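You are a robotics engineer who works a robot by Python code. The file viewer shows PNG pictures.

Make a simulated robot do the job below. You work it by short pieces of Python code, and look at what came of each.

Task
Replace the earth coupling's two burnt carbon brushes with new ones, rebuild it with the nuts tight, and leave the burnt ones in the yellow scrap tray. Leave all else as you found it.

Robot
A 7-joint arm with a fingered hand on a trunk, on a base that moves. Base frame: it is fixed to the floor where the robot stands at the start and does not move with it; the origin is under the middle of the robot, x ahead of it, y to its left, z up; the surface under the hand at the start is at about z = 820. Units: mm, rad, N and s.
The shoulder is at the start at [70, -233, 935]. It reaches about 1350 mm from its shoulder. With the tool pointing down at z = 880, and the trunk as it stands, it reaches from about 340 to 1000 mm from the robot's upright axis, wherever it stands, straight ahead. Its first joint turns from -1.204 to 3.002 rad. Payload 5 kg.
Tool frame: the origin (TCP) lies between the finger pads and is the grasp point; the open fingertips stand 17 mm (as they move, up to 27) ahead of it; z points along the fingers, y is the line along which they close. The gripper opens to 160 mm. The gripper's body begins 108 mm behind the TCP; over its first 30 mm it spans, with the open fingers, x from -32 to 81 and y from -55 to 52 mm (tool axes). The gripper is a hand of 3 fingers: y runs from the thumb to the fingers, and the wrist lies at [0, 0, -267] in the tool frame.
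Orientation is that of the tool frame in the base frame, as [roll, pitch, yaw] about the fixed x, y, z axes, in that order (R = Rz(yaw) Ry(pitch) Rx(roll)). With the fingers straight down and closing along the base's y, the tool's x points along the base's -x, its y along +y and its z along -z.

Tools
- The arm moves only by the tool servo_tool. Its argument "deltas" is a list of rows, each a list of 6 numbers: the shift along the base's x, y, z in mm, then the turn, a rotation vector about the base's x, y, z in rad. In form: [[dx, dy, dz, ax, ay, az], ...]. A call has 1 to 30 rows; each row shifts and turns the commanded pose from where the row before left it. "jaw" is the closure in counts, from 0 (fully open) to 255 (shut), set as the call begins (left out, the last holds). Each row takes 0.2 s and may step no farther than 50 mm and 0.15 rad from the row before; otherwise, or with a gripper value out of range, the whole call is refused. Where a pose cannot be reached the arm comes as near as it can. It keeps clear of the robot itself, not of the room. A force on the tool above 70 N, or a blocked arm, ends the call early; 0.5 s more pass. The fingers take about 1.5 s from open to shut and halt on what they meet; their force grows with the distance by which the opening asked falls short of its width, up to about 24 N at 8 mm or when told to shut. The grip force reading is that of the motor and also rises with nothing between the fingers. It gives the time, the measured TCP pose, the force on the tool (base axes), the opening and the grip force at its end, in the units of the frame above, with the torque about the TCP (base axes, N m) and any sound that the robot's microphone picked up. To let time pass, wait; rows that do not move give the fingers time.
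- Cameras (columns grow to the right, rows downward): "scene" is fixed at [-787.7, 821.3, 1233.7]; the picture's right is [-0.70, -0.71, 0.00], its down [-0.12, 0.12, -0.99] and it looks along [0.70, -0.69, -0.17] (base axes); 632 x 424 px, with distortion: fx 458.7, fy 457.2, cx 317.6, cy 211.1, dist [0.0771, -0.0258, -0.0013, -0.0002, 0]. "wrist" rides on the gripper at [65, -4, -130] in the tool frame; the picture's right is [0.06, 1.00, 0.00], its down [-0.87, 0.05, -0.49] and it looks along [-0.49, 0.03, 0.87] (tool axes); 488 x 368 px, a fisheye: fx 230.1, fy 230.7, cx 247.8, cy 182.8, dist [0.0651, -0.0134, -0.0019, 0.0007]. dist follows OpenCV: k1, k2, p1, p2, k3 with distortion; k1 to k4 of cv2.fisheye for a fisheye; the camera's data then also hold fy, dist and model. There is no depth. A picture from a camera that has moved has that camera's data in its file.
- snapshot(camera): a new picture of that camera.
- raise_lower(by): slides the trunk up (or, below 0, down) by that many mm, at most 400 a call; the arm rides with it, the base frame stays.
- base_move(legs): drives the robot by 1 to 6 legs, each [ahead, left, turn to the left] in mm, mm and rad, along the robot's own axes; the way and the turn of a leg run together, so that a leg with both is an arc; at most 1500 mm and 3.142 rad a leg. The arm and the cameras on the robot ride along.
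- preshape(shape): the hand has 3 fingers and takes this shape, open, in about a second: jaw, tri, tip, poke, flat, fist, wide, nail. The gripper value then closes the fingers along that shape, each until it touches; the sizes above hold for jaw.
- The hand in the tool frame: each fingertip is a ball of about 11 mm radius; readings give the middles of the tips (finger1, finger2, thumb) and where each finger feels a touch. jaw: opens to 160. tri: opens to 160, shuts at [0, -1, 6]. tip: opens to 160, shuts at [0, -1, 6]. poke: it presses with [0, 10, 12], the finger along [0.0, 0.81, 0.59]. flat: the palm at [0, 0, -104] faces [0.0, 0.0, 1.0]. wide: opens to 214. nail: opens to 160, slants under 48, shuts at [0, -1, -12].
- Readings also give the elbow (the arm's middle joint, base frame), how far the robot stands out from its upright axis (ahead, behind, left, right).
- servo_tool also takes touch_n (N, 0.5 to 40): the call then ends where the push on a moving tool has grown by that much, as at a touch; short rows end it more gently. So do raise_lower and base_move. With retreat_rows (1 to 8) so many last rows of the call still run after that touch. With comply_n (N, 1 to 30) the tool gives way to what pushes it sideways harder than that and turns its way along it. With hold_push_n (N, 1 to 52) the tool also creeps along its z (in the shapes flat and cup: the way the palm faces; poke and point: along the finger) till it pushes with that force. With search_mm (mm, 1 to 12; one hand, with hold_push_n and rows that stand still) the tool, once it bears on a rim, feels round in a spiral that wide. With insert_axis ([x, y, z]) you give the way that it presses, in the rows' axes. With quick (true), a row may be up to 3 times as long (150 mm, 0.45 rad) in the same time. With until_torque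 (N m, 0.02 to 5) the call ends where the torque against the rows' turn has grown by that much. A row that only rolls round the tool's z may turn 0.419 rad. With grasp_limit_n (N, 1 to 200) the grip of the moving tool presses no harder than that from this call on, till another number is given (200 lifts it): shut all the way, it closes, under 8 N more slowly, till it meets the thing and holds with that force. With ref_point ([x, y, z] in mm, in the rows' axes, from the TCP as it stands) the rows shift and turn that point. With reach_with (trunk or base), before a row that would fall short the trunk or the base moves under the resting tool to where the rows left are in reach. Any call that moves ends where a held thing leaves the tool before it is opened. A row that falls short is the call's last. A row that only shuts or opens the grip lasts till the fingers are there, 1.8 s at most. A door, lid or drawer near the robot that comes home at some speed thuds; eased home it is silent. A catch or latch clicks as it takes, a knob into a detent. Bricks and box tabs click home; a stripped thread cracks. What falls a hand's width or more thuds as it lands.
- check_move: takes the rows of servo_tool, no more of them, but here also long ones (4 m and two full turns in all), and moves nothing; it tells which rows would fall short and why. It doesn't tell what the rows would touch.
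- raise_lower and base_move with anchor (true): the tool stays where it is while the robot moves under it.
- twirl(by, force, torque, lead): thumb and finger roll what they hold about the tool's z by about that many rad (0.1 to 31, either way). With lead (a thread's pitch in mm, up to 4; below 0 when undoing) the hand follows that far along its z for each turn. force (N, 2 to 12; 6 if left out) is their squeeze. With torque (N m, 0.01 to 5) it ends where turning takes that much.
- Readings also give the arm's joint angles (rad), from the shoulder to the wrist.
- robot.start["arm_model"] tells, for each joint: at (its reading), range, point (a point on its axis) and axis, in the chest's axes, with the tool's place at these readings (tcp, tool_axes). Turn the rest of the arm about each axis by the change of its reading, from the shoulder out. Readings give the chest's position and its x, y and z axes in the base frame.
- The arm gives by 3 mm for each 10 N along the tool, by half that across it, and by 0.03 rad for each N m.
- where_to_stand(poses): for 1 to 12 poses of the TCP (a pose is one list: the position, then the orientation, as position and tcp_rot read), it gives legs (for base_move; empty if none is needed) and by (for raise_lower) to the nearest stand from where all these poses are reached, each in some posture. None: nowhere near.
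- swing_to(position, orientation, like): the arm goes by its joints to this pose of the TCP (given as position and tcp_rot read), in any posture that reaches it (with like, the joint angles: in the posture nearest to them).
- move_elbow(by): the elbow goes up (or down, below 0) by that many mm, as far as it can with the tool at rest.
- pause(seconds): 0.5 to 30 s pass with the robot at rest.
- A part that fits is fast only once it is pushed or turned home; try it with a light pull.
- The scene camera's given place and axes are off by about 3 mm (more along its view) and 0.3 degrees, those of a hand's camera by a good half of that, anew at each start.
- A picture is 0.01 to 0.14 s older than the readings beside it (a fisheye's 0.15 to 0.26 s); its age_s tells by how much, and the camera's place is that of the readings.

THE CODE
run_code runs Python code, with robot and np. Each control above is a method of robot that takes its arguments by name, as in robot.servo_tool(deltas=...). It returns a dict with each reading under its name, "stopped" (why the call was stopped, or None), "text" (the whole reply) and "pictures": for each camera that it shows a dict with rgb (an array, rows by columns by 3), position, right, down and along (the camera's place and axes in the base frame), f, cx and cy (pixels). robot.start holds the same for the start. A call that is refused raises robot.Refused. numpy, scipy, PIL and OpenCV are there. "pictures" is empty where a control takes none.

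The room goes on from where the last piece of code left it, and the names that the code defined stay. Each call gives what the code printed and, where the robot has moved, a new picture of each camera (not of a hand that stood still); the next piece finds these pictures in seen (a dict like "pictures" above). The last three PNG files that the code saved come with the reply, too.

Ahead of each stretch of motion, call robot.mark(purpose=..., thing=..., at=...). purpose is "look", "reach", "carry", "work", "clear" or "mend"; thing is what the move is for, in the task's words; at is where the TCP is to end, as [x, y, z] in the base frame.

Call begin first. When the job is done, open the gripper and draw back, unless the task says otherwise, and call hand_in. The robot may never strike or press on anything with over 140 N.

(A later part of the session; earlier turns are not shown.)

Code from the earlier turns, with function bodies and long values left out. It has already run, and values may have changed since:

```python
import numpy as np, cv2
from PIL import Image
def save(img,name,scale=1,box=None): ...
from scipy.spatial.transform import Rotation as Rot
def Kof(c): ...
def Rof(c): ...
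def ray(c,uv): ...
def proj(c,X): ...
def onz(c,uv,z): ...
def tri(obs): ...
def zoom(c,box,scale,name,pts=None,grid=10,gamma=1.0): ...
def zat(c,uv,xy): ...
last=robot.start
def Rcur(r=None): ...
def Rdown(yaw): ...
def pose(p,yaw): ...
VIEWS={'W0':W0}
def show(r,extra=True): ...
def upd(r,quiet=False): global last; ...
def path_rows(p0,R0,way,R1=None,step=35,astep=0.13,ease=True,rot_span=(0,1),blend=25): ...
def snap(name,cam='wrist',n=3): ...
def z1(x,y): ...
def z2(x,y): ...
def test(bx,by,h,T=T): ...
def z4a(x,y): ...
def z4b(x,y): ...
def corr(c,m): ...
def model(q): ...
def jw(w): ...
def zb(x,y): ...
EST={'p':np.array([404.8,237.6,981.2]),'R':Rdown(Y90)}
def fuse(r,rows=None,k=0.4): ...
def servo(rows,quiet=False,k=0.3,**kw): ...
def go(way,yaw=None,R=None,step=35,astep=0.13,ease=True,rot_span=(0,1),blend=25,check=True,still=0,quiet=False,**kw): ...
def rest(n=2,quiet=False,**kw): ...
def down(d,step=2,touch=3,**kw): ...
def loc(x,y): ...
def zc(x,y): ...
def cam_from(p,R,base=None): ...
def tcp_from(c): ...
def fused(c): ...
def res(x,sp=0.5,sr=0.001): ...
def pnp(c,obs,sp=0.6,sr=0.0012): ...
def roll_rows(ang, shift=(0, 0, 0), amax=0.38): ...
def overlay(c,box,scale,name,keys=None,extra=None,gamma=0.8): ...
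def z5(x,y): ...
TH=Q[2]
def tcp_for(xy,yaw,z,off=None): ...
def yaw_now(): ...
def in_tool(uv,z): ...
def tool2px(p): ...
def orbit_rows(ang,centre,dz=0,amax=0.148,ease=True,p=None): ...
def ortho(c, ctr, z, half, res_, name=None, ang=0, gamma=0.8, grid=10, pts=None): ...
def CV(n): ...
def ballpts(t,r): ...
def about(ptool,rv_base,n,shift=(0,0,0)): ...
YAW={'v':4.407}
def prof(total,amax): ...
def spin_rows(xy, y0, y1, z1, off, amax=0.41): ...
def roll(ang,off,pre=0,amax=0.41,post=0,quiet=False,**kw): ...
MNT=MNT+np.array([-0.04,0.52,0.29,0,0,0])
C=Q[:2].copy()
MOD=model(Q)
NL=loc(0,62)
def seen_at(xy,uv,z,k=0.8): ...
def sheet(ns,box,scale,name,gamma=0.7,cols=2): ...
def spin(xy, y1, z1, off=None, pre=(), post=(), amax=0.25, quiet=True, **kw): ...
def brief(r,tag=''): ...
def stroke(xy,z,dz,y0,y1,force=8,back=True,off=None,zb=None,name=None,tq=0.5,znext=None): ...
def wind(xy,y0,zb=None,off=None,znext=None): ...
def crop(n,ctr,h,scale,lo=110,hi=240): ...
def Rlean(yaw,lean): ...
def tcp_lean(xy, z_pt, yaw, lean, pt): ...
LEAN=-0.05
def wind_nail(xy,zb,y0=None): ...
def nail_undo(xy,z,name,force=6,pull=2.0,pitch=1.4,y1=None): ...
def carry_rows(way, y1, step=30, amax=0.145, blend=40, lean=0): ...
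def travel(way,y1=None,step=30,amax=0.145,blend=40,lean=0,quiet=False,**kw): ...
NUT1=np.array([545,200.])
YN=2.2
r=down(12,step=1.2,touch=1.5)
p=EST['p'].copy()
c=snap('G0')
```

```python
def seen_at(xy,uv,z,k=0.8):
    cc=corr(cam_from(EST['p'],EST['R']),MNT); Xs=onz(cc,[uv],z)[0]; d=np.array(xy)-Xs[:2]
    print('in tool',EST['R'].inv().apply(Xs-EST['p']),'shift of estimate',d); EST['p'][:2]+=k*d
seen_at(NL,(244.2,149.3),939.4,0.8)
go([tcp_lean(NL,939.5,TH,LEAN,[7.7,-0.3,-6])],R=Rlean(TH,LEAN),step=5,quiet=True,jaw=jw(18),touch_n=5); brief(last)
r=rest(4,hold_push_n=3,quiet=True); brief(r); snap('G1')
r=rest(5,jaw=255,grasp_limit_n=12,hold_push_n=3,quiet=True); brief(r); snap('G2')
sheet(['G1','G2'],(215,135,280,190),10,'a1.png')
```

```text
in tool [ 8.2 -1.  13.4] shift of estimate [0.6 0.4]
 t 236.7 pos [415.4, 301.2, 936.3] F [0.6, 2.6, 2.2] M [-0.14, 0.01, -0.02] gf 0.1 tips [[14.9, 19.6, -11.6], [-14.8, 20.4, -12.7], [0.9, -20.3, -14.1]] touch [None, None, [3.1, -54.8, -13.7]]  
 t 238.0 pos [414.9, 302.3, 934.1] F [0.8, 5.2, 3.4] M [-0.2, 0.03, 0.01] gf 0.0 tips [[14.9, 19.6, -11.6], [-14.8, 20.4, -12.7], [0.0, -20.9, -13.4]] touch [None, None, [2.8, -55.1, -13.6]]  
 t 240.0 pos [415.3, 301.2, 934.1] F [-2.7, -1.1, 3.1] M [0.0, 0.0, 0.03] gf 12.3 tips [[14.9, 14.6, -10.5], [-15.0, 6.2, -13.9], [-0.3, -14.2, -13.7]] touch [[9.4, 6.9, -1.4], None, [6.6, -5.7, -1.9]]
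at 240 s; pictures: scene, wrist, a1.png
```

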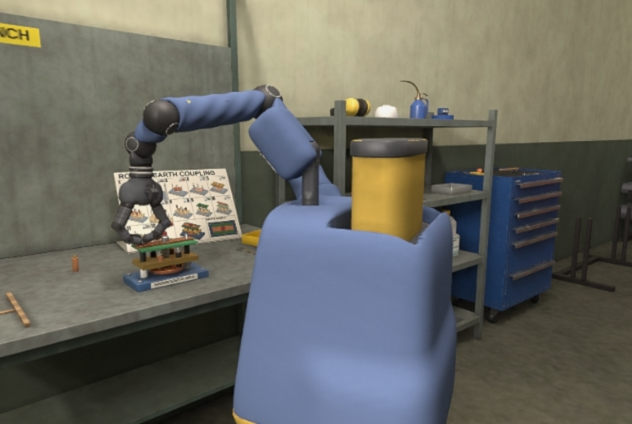

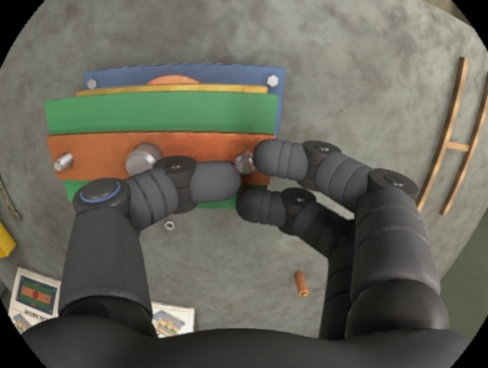

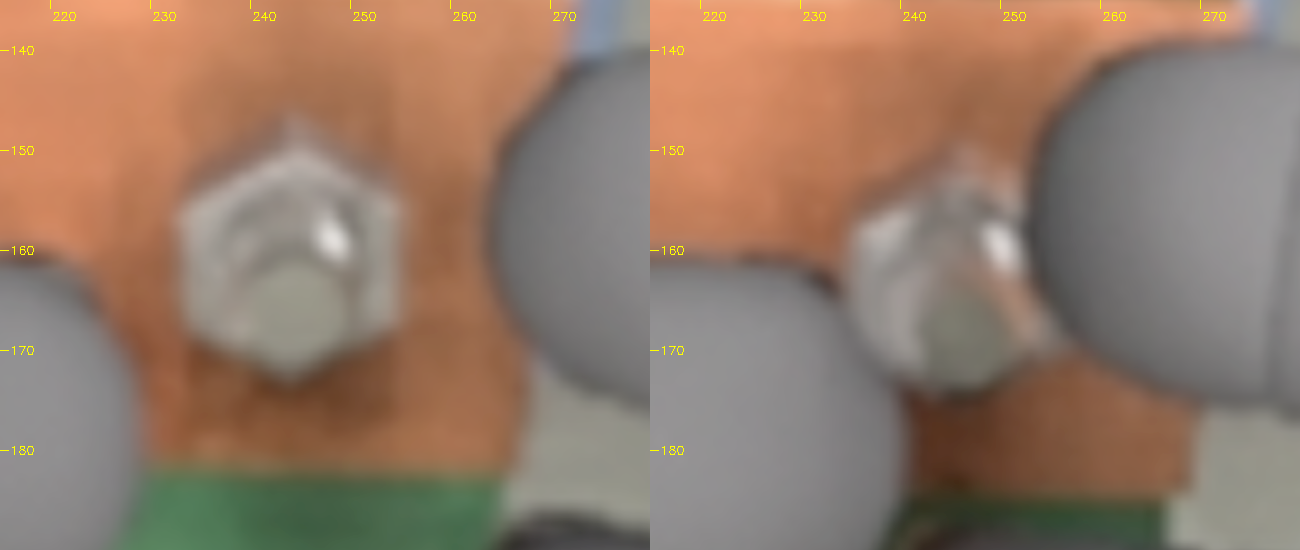

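```python
EST['p'][2]=933.6
t=in_tool((246.2,164),-5.5); ctr=(EST['p']+EST['R'].apply(t))[:2]; print(t,ctr,NL)
robot.mark(purpose='work',thing='left nut: undo',at=list(tcp_for(NL,4.55,935)))
r=servo(orbit_rows(0.52,ctr,0.1,amax=0.08),quiet=True,until_torque=0.4,k=0.1); brief(r); YAW['v']+=0.52; snap('G3')
sheet(['G2','G3'],(215,135,280,190),10,'a1.png')
```

```text
[ 6.3  0.6 -5.5] [409.1 302.5] [407.8 301.9]
 t 241.9 pos [415.6, 302.7, 932.2] F [-0.9, 0.4, 0.7] M [-0.01, 0.03, -0.05] gf 12.4 tips [[14.9, 14.6, -10.5], [-15.0, 6.2, -13.9], [-0.3, -14.2, -13.7]] touch [[10.1, 6.9, -1.5], None, [4.0, -5.5, -1.7]]
at 242 s; pictures: scene, wrist, a1.png
```

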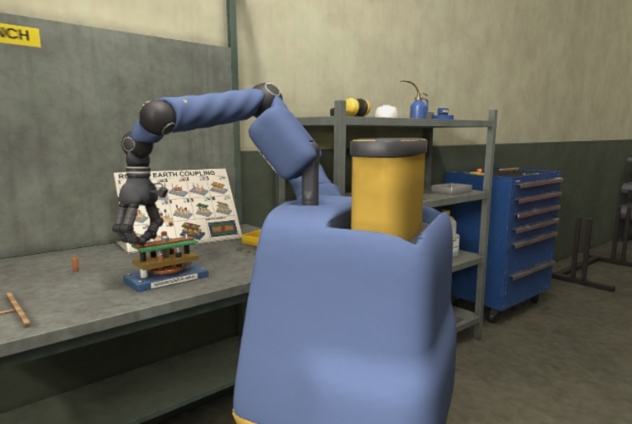

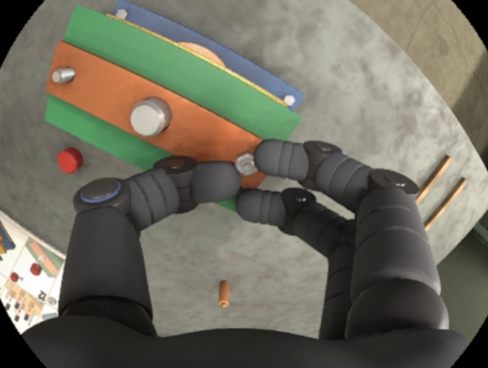

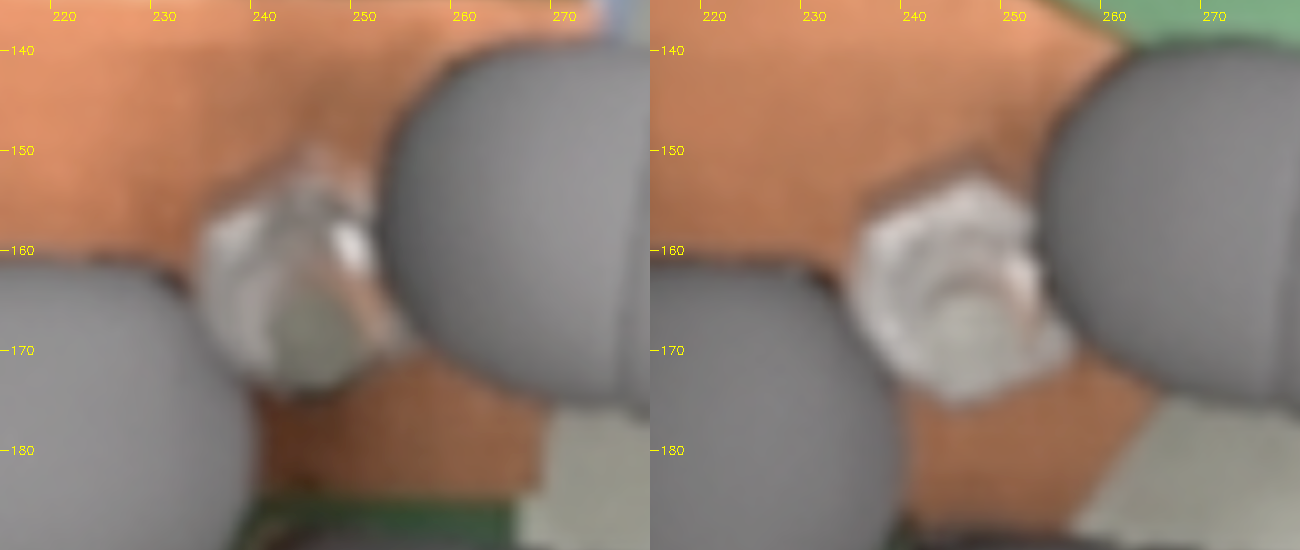

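```python
rows=orbit_rows(4.0,ctr,1.6,amax=0.148); print(len(rows),robot.check_move(deltas=rows)['text'].split('\n')[0])
r=servo(rows,quiet=True,until_torque=0.3,k=0.2); brief(r); assert not r['stopped']; YAW['v']+=4.0; snap('G4')
print(r['joint angles'],YAW)
YEL=YAW['v']; YSL=YEL-np.radians(300)
wind_nail(NL,940.5,YSL)
c=snap('G5'); brief(last); print(last['joint angles'])
sheet(['G4','G5'],(215,135,280,190),10,'a1.png')
```

```text
30 every row is in reach
 t 248.3 pos [406.0, 295.7, 934.4] F [-2.9, -1.0, 0.4] M [-0.01, -0.01, -0.02] gf 12.4 tips [[14.9, 14.6, -10.5], [-14.2, 5.0, -13.8], [0.4, -14.5, -12.9]] touch [[9.3, 7.1, -1.6], None, [6.1, -6.6, -2.8]]  
[2.648, 0.353, -2.039, 2.128, -1.026, 0.782, -2.311] {'v': np.float64(4.448)}
 t 255.7 pos [412.4, 296.9, 940.7] F [0.7, 0.0, 0.2] M [-0.01, 0.02, -0.02] gf 0.0 tips [[15.1, 20.4, -12.3], [-14.5, 20.1, -12.0], [0.3, -21.8, -12.8]] touch None  
[2.506, 0.415, -1.88, 2.086, -1.215, 0.777, 2.861]
at 256 s; pictures: scene, wrist, a1.png
```

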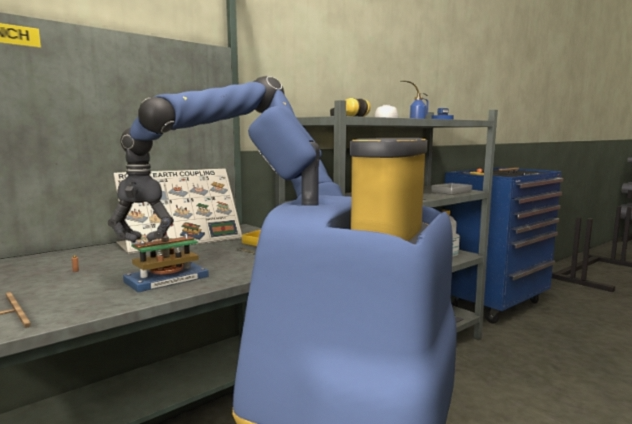

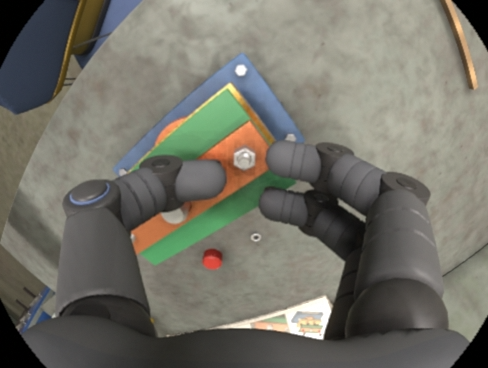

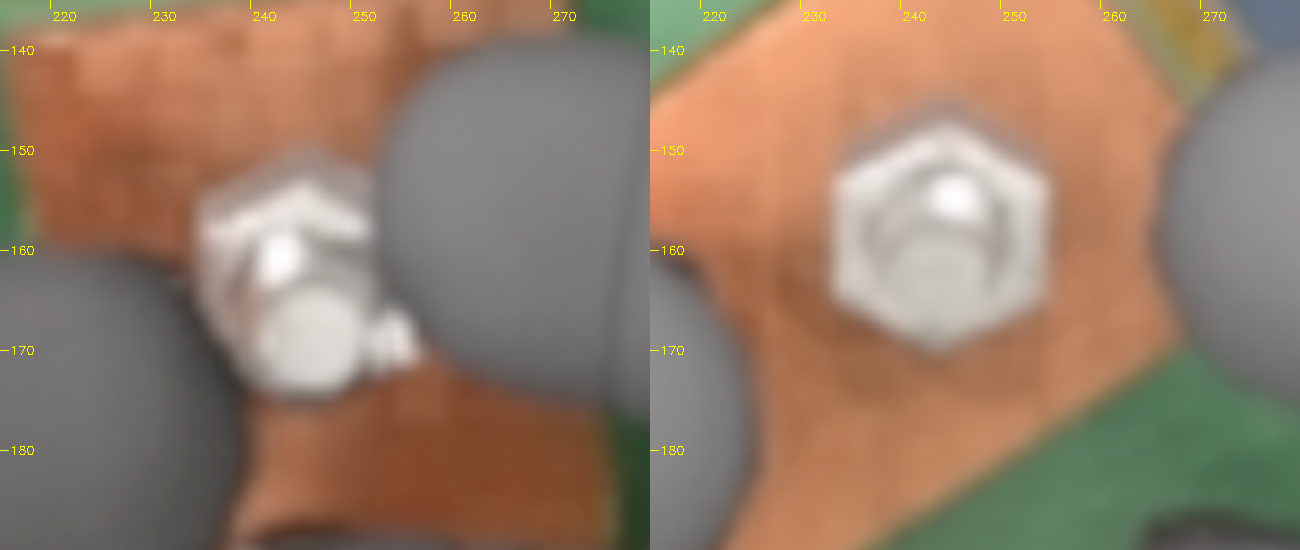

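```python
seen_at(NL,(244.1,158.7),940.5,0.6)
for i,z in enumerate([934.0,935.2,936.4]):
    nail_undo(NL,z,'H%d'%i,force=7,pull=0,pitch=1.5,y1=YEL)
    wind_nail(NL,940.5,YSL)
snap('H3')
ims=[crop(n,c_,16,10,70,235) for n,c_ in [('H0a',(244.5,163)),('H1a',(244.5,163)),('H2a',(244.5,163)),('H3',(244,162))]]
Image.fromarray(np.hstack(ims)).save('a1.png')
```

```text
in tool [ 7.2 -0.8  0.1] shift of estimate [0.4 0.6]
H0 t 263.4 pos [405.2, 294.7, 936.2] F [-2.0, -0.2, 0.5] M [0.02, -0.01, 0.04] gf 6.9 tips [[15.1, 14.1, -11.2], [-16.1, 6.5, -12.8], [0.5, -14.2, -12.2]] touch [[9.7, 7.5, -1.4], None, [6.4, -6.0, -1.2]]  
   mean None
H1 t 278.0 pos [404.8, 294.9, 935.7] F [1.4, -2.3, -0.9] M [0.0, -0.03, -0.03] gf 6.8 tips [[14.7, 13.9, -11.7], [-14.9, 8.2, -12.6], [0.0, -13.7, -12.2]] touch [[9.5, 6.7, -1.5], None, [5.3, -6.2, -2.1]]  
   mean None
H2 t 292.9 pos [406.9, 295.7, 938.4] F [1.7, -2.0, 0.1] M [0.01, 0.0, -0.05] gf 6.6 tips [[14.9, 12.3, -11.1], [-15.1, 7.3, -13.6], [-0.7, -15.2, -12.9]] touch [[8.7, 5.2, -0.9], None, [6.9, -7.0, -1.4]]  
   mean None
at 300 s; pictures: scene, wrist, a1.png
```

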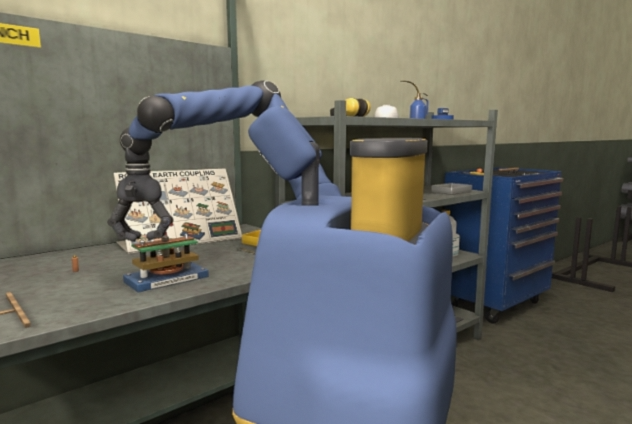

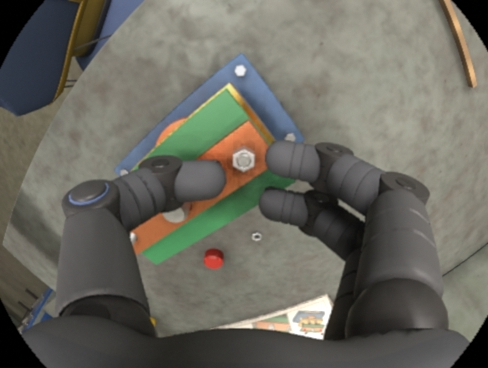

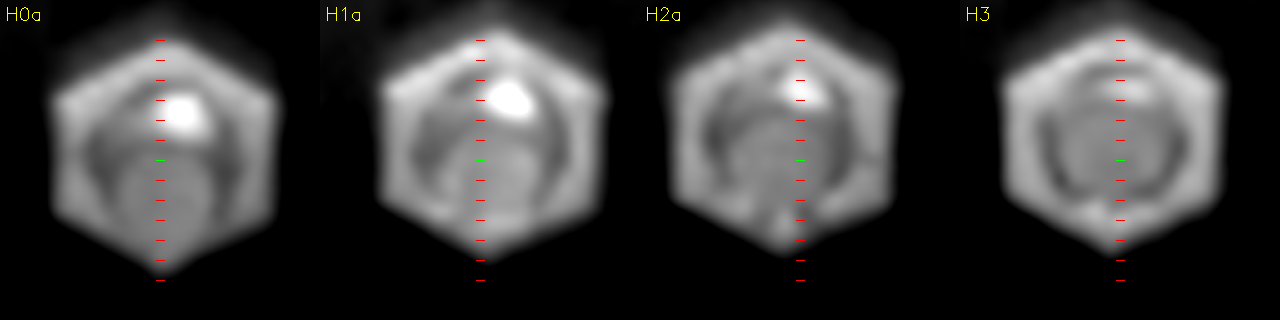

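```python
seen_at(NL,(243.4,160.2),945.5,0.6)
r=nail_undo(NL,938.0,'H4',force=6,pull=3.6,pitch=1.8,y1=YEL+0.25)
sheet(['H4a','H4b'],(215,135,280,190),10,'a1.png',gamma=0.55)
```

```text
in tool [ 8.4 -1.2 -4.9] shift of estimate [ 1.1 -0.2]
Traceback (most recent call last):
  File "code66", line 3, in <module>
    r=nail_undo(NL,938.0,'H4',force=6,pull=3.6,pitch=1.8,y1=YEL+0.25)
  File "code56", line 7, in nail_undo
    r=spin(xy,y1,z+pitch*(y1-YAW['v'])/6.283,post=[pull/2,pull/2,0,0,0] if pull else [],until_torque=0.3,k=0.15); brief(r,name); print('   mean',r.get('mean force'))
  File "code44", line 15, in spin
    r=servo(rows,quiet,**kw)
  File "code18", line 14, in servo
    r=upd(robot.servo_tool(deltas=[list(map(float,x)) for x in rows],**kw),quiet); fuse(r,rows,k);
          ~~~~~~~~~~~~~~~~^^^^^^^^^^^^^^^^^^^^^^^^^^^^^^^^^^^^^^^^^^^^^^^^
Refused: the rows must be a list of 1 to 30 entries
at 302 s; pictures: scene, wrist
```

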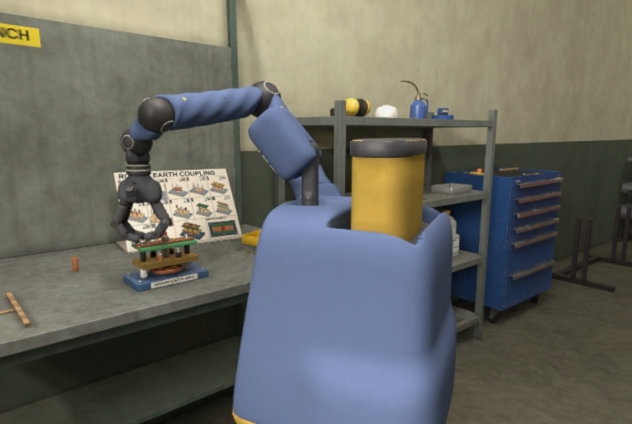

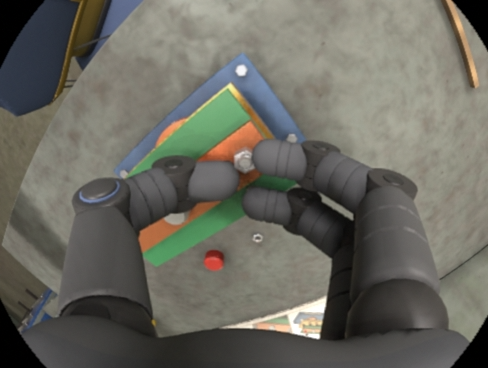

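```python
r=spin(NL,YEL+0.3,939.8,until_torque=0.3,k=0.15); brief(r); assert not r['stopped']; snap('H4b',n=2)
r=servo([[0,0,1.8,0,0,0]]*2+[[0]*6]*3,quiet=True); brief(r); print(r.get('mean force')); snap('H4c')
sheet(['H4b','H4c'],(215,135,280,190),10,'a1.png',gamma=0.55)
```

```text
t 308.0 pos [407.9, 294.9, 940.3] F [0.3, -2.2, 1.0] M [0.02, 0.0, 0.0] gf 5.8 tips [[15.0, 14.4, -10.6], [-14.9, 7.7, -13.4], [-0.3, -13.7, -13.2]] touch [[9.3, 7.2, 0.5], None, [6.7, -7.1, -2.6]]  
 t 309.0 pos [407.6, 293.8, 943.1] F [0.6, -0.1, -0.2] M [-0.01, -0.03, -0.01] gf 5.9 tips [[15.2, 13.3, -11.3], [-14.9, 7.7, -13.4], [0.6, -15.5, -13.4]] touch [[10.2, 5.6, -0.5], None, [7.0, -7.3, -1.3]]  
[0.46, 0.27, -0.15]
at 309 s; pictures: scene, wrist, a1.png
```

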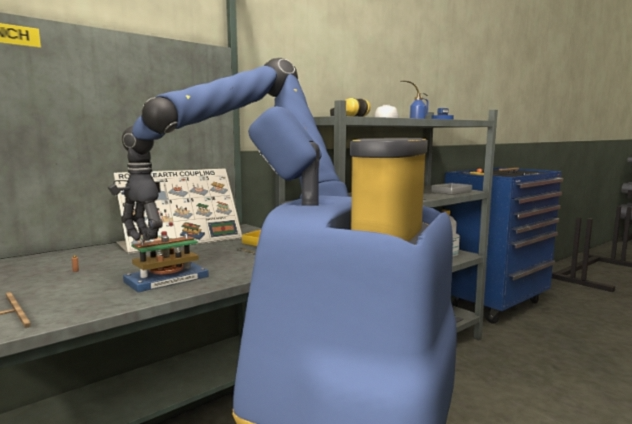

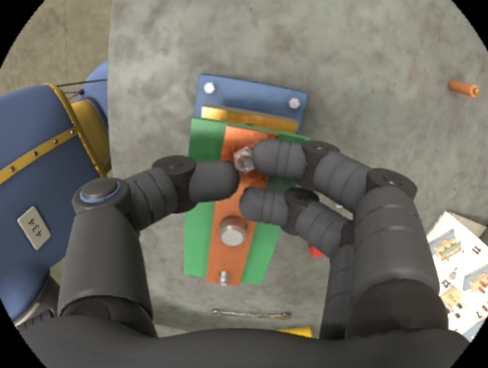

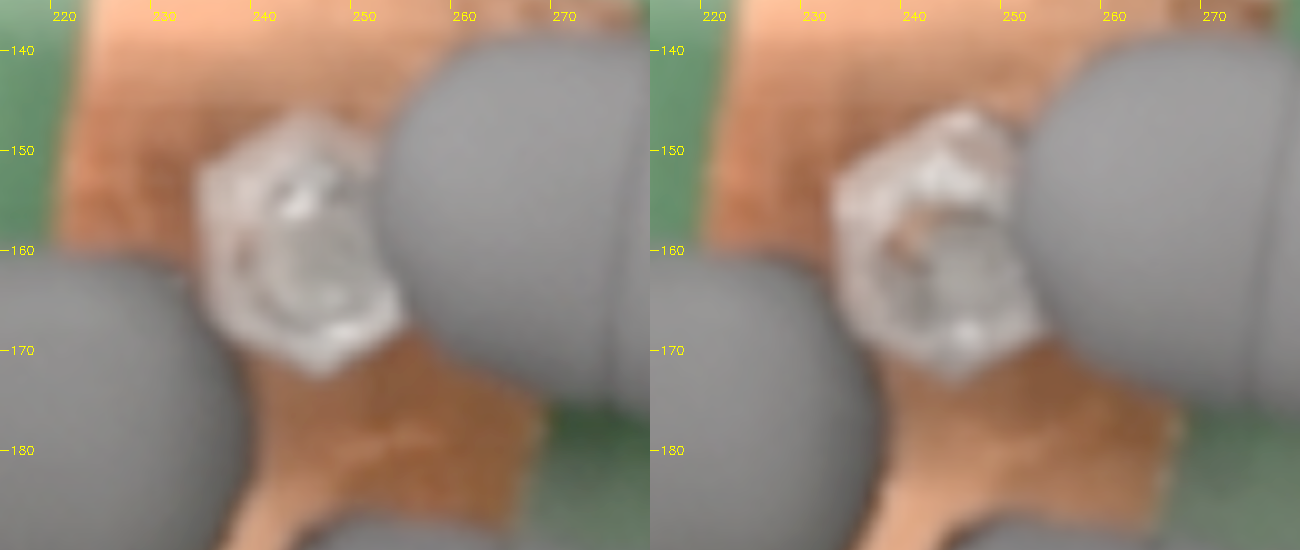

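```python
NUT2=np.array([552,280.])
p=EST['p'].copy()
robot.mark(purpose='carry',thing='left nut to the bench',at=list(tcp_for(NUT2,YN,821)))
r=servo([[0,0,2,0,0,0],[0,0,3,0,0,0],[0,0,7,0,0,0]],quiet=True); brief(r); assert not r['stopped'] and r.get('touch')
travel([p+[0,0,25],tcp_for(NUT2,YN,965),tcp_for(NUT2,YN,827)],YN,step=25)
r=down(9,step=1.0,touch=1.8,quiet=True); brief(r); snap('F4')
NUT2_TCP=EST['p'].copy()
sheet(['F4'],(215,135,280,190),10,'a1.png',gamma=0.55,cols=1)
```

```text
t 310.0 pos [407.2, 295.1, 954.2] F [-0.1, 0.5, 0.1] M [0.0, -0.03, -0.01] gf 5.9 tips [[15.2, 13.3, -11.3], [-14.9, 7.7, -13.4], [0.6, -15.5, -13.4]] touch [[9.2, 6.6, -1.9], None, [7.4, -6.8, -3.0]]  
travel t 314.6 pos [546.6, 285.4, 827.4] F [-0.2, -0.5, 0.2] M [-0.02, -0.03, 0.02] gf 5.5 tips [[15.2, 13.3, -11.3], [-14.9, 7.7, -13.4], [0.6, -15.5, -13.4]] touch [[10.0, 4.9, -2.0], None, [6.9, -6.9, -3.0]]  
 t 316.6 pos [546.0, 285.9, 822.5] F [0.2, -0.8, 0.4] M [0.01, 0.0, 0.0] gf 6.2 tips [[15.5, 14.2, -10.8], [-14.9, 7.7, -13.4], [0.3, -13.5, -11.9]] touch [[8.5, 6.7, -1.5], None, [6.5, -5.4, -1.8]] stopped in row 8: the force on the tool changed by as much as was asked; the commanded pose now lies on the row's line, as far along as the tool got
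at 317 s; pictures: scene, wrist, a1.png
```

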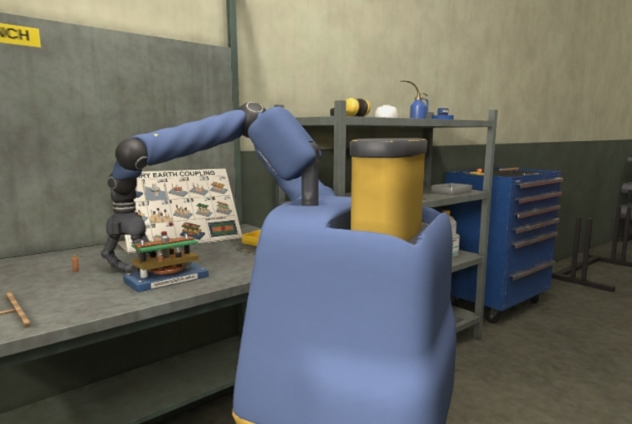

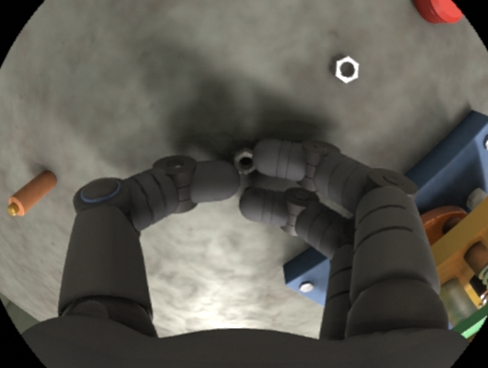

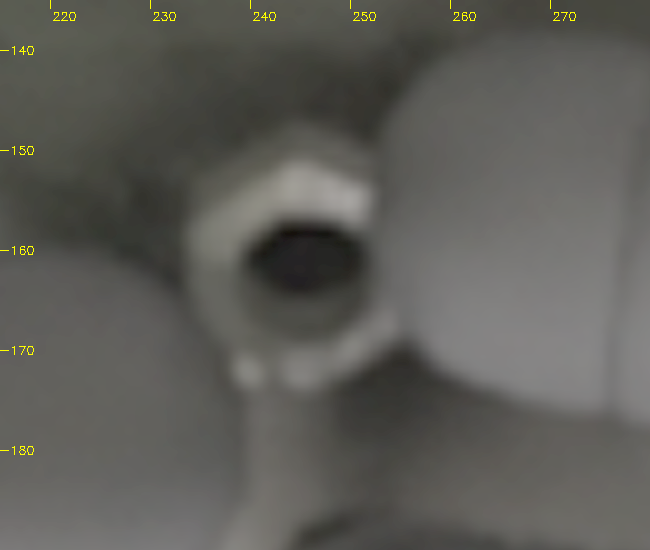

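```python
robot.mark(purpose='clear',thing='left nut',at=list(EST['p']+[0,0,30]))
rest(1,quiet=True,jaw=jw(22)); snap('F5')
robot.mark(purpose='reach',thing='green top plate with the copper strap',at=[C[0],C[1],930.5])
p=EST['p'].copy(); Y90=np.pi/2+TH
travel([p+[0,0,165],[C[0],C[1],988]],Y90,step=30,blend=60)
upd(robot.preshape(shape='jaw'),True)
go([[C[0],C[1],962]],yaw=Y90,jaw=jw(102),step=7,quiet=True); brief(last)
c=snap('P0'); zoom(c,(150,20,350,260),5,'a1.png',pts=proj(CV('P0'),list(MOD.values())))
sc=snap('SC4','scene'); zoom(sc,(115,200,225,300),10,'a2.png')
zoom(VIEWS['F5'],(380,160,488,340),7,'a3.png',gamma=0.6)
```

```text
travel t 321.0 pos [404.1, 238.7, 988.1] F [-0.7, -0.1, -0.1] M [0.0, 0.02, -0.02] gf 0.0 tips [[14.7, 21.4, -12.0], [-14.9, 21.2, -11.9], [0.0, -23.4, -12.1]] touch None  
 t 323.4 pos [404.8, 240.5, 962.6] F [0.0, 0.7, 0.1] M [0.0, 0.01, -0.02] gf 0.1 tips [[14.4, 60.2, 6.0], [-15.5, 59.6, 6.2], [0.1, -65.1, 4.5]] touch None
at 323 s; pictures: scene, wrist, a1.png, a2.png, a3.png
```

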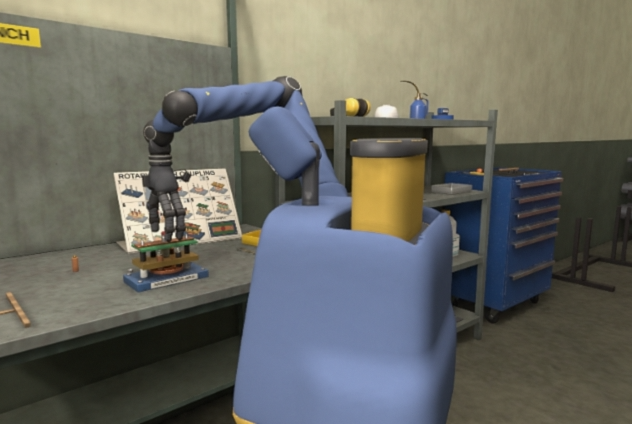

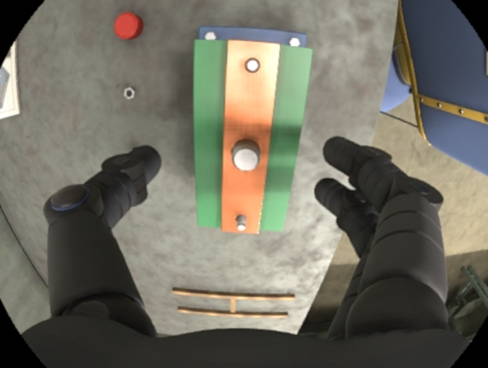

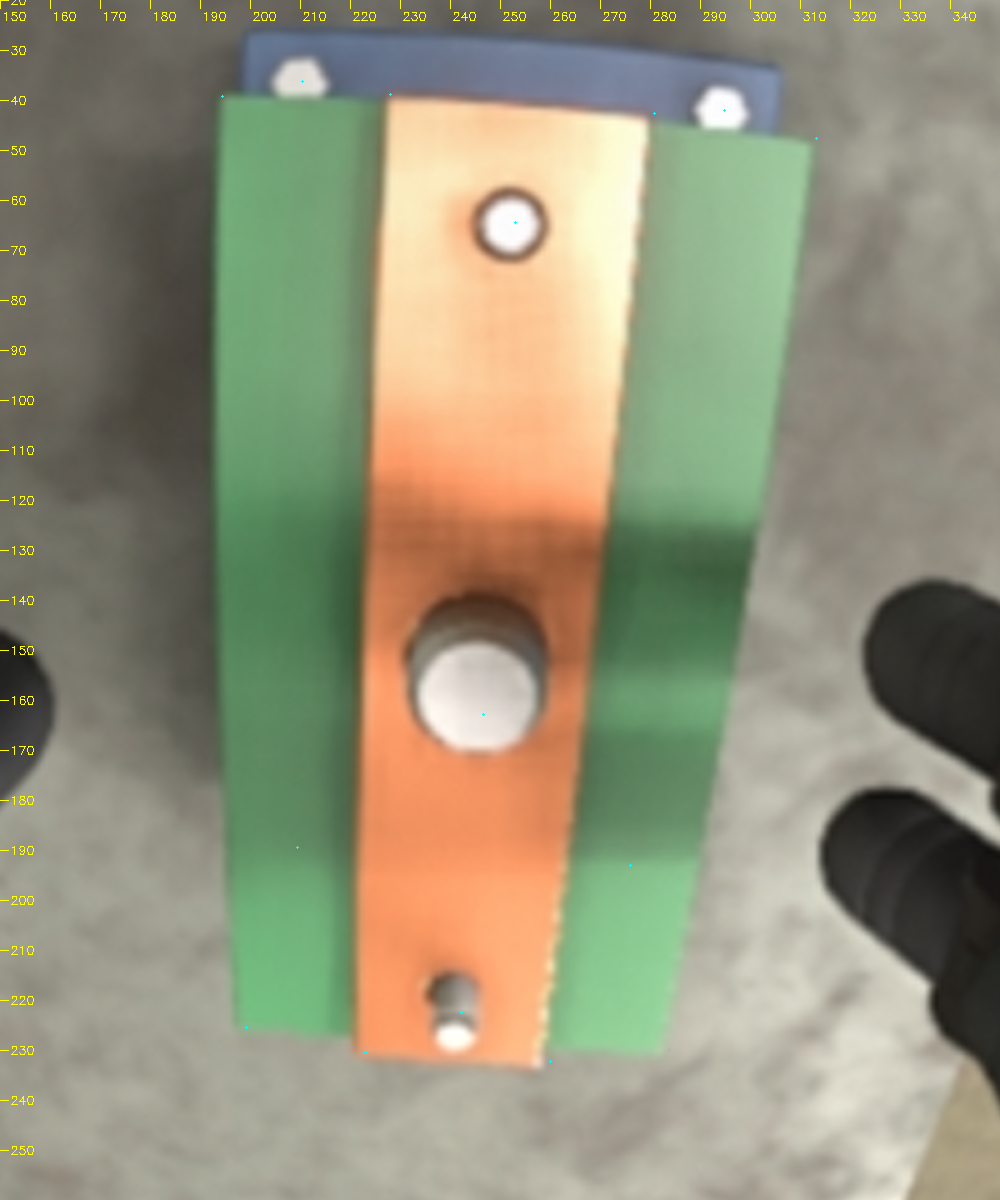

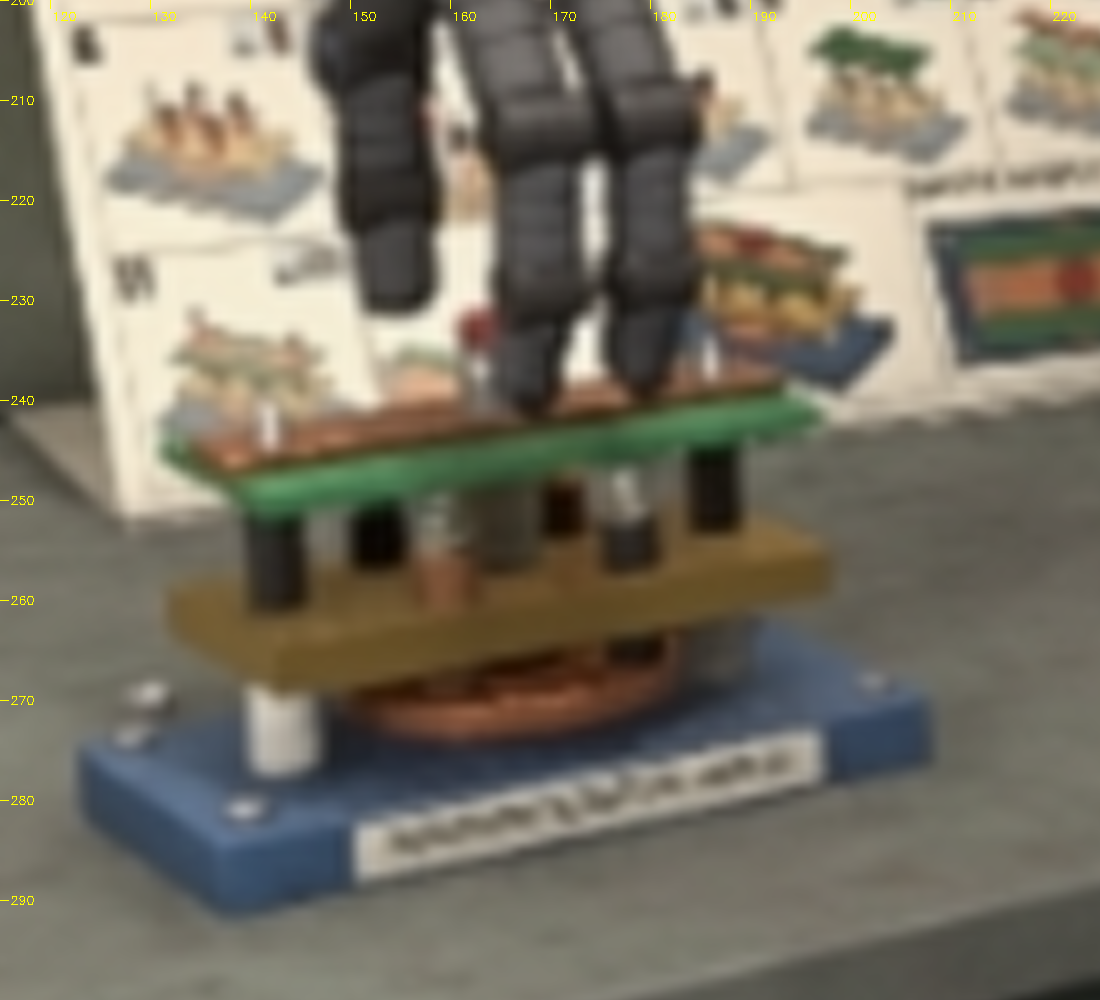

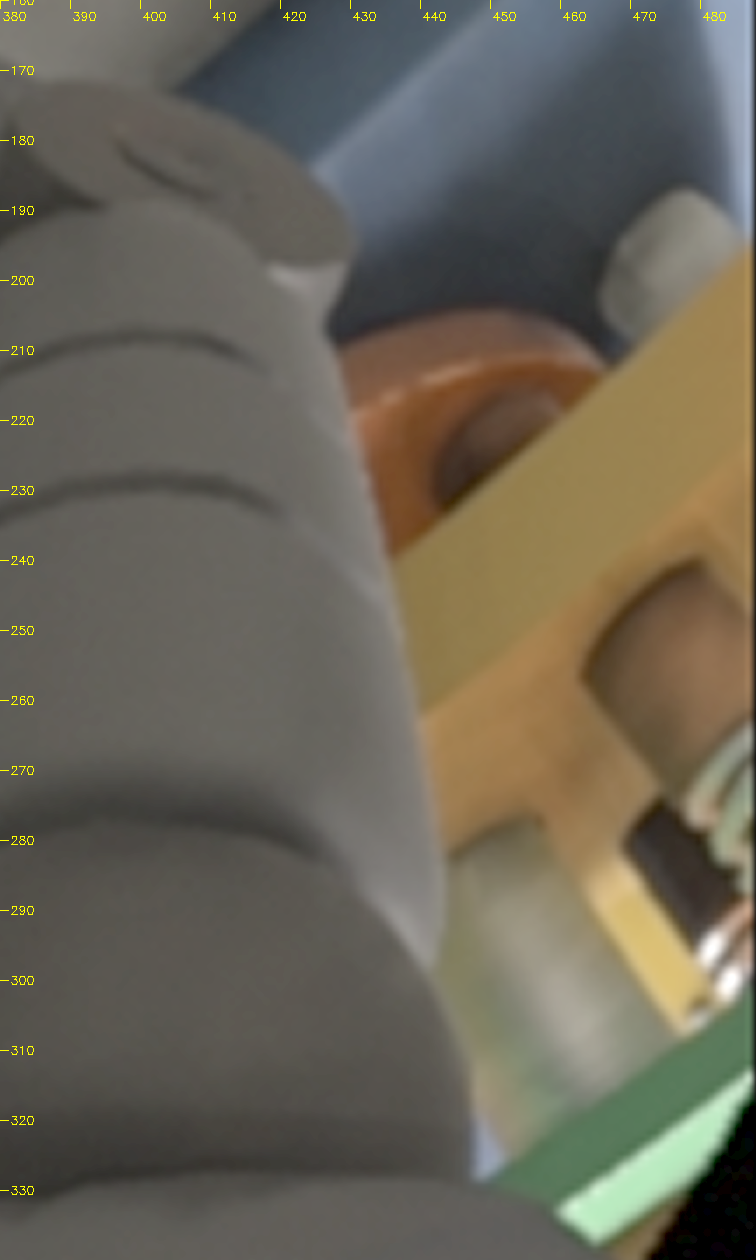

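```python
def zp(x,y): return (150+x/5,20+y/5)
cc,p,R=pnp(VIEWS['P0'],[(k,zp(*v)) for k,v in {'strap_br':(387,96),'strap_fr':(649,118),'green_br':(221,95),'green_fr':(813,143),'bolt_br':(300,80),'bolt_fr':(722,110),'strap_bl':(356,1057),'strap_fl':(543,1068),'green_bl':(235,1030),'green_fl':(662,1054)}.items()])
print((R*Rdown(Y90).inv()).as_rotvec().round(4).tolist(),EST['p'])
EST['p']=0.8*p+0.2*EST['p']
go([[C[0]-0.4,C[1],930.3]],yaw=Y90,jaw=jw(96),step=8,touch_n=5,quiet=True); brief(last); snap('P1')
r=rest(3,jaw=255,grasp_limit_n=200,quiet=True); brief(r); print(r['width'],r.get('mean force'))
c=snap('P2'); zoom(c,(150,20,350,280),4,'a1.png')
sc=snap('SC5','scene'); zoom(sc,(125,215,205,270),12,'a2.png')
```

```text
pnp rms px 0.33 tcp [403.6 240.2 961.6]
[0.0012, -0.0, 0.0065] [403.8 240.2 962.2]
 t 325.2 pos [403.0, 242.1, 930.9] F [1.0, -0.7, -0.9] M [0.06, -0.02, 0.01] gf 0.1 tips [[14.8, 57.8, 5.9], [-14.8, 59.0, 7.1], [0.0, -60.3, 4.7]] touch None  
 t 327.0 pos [403.0, 242.0, 930.6] F [0.1, -0.8, 0.2] M [-0.01, 0.03, -0.02] gf 24.2 tips [[15.0, 45.5, 5.7], [-14.8, 46.2, 6.0], [-0.4, -49.2, 5.6]] touch [[15.4, 39.0, 5.5], [-15.4, 38.3, 6.1], [0.0, -41.1, 4.9]]  
71.9 [-0.4, 0.08, -0.01]
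at 327 s; pictures: scene, wrist, a1.png, a2.png
```

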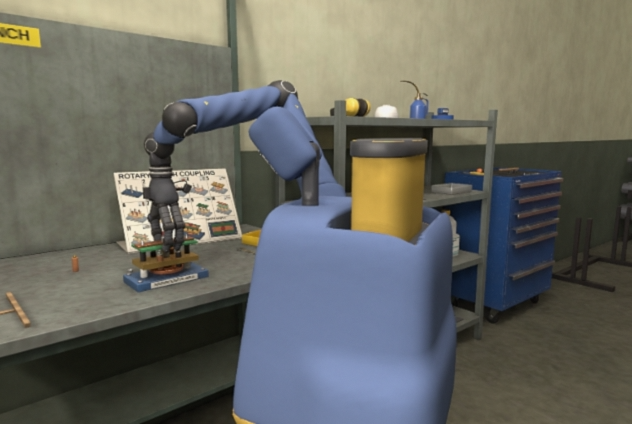

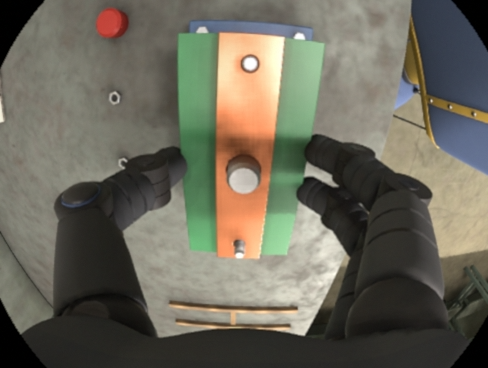

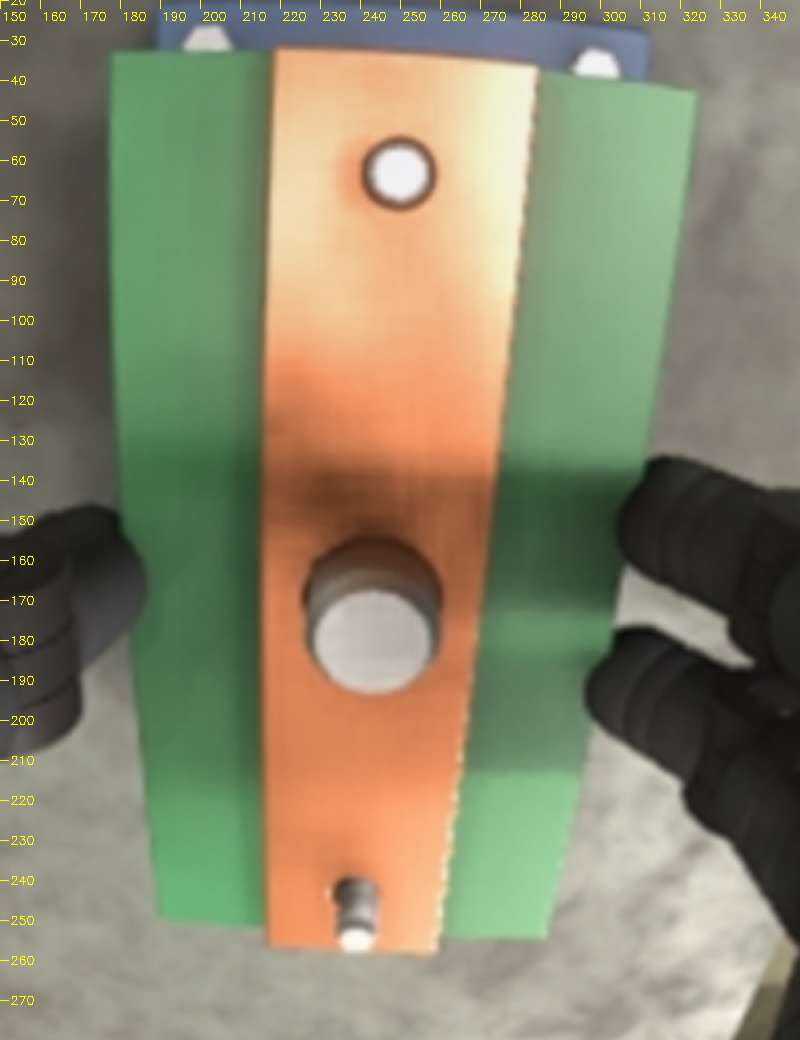

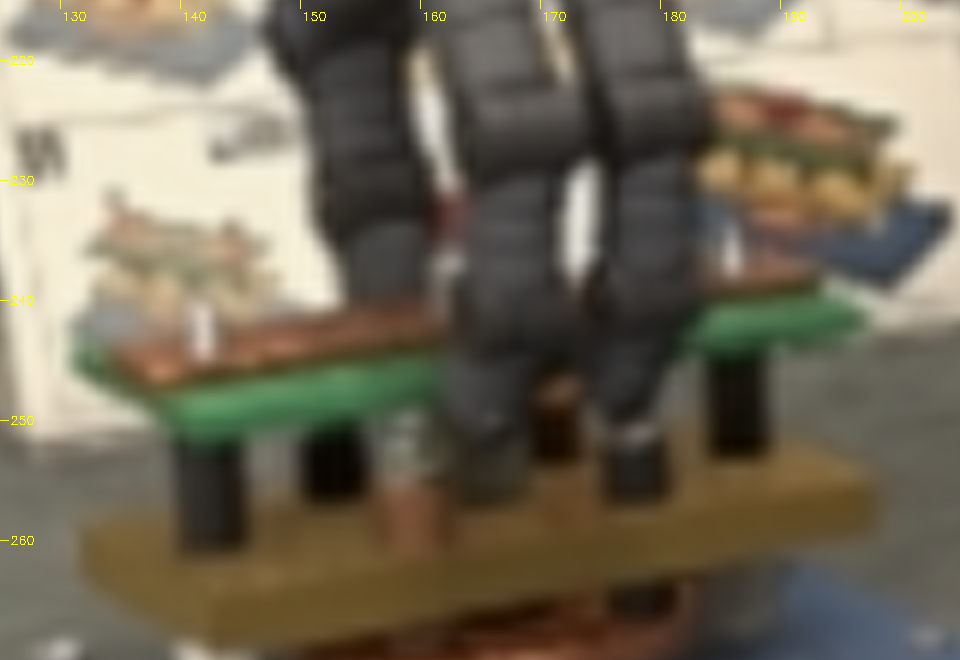

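```python
PLATE_GRIP=EST['p'].copy(); print(PLATE_GRIP)
robot.mark(purpose='carry',thing='green plate and strap: lift off',at=list(EST['p']+[0,0,40]))
r=servo([[0,0,d,0,0,0] for d in (1,2,2,3,3,3,3)]+[[0]*6]*2,touch_n=12,quiet=True); brief(r); print(r.get('mean force')); snap('P3')
assert not r['stopped']
r=servo([[0,0,d,0,0,0] for d in (2,3,3,4,4,4,3)]+[[0]*6]*2,touch_n=10,quiet=True); brief(r); print(r.get('mean force'))
c=snap('P4'); sheet(['P2','P4'],(160,20,340,280),3.6,'a1.png',gamma=0.9)
sc=snap('SC6','scene',5); zoom(sc,(125,205,205,275),12,'a2.png',gamma=0.8)
```

```text
[403.  241.1 930.5]
 t 329.0 pos [402.2, 241.3, 945.8] F [-0.7, -0.8, -3.5] M [0.01, 0.01, 0.03] gf 24.0 tips [[15.0, 45.5, 5.7], [-14.8, 46.2, 6.0], [-0.4, -49.2, 5.6]] touch [[15.2, 38.3, 6.4], [-15.5, 38.9, 5.3], [-0.3, -41.3, 5.1]]  
[0.15, -0.32, -3.29]
 t 331.1 pos [404.0, 240.8, 971.1] F [-0.8, 0.3, -3.6] M [-0.01, 0.02, 0.01] gf 23.8 tips [[15.0, 45.5, 5.7], [-14.8, 46.2, 6.0], [-0.4, -49.2, 5.6]] touch [[15.0, 38.7, 5.5], [-15.4, 38.1, 5.6], [0.3, -40.6, 4.8]]  
[-0.21, -0.19, -2.87]
at 331 s; pictures: scene, wrist, a1.png, a2.png
```

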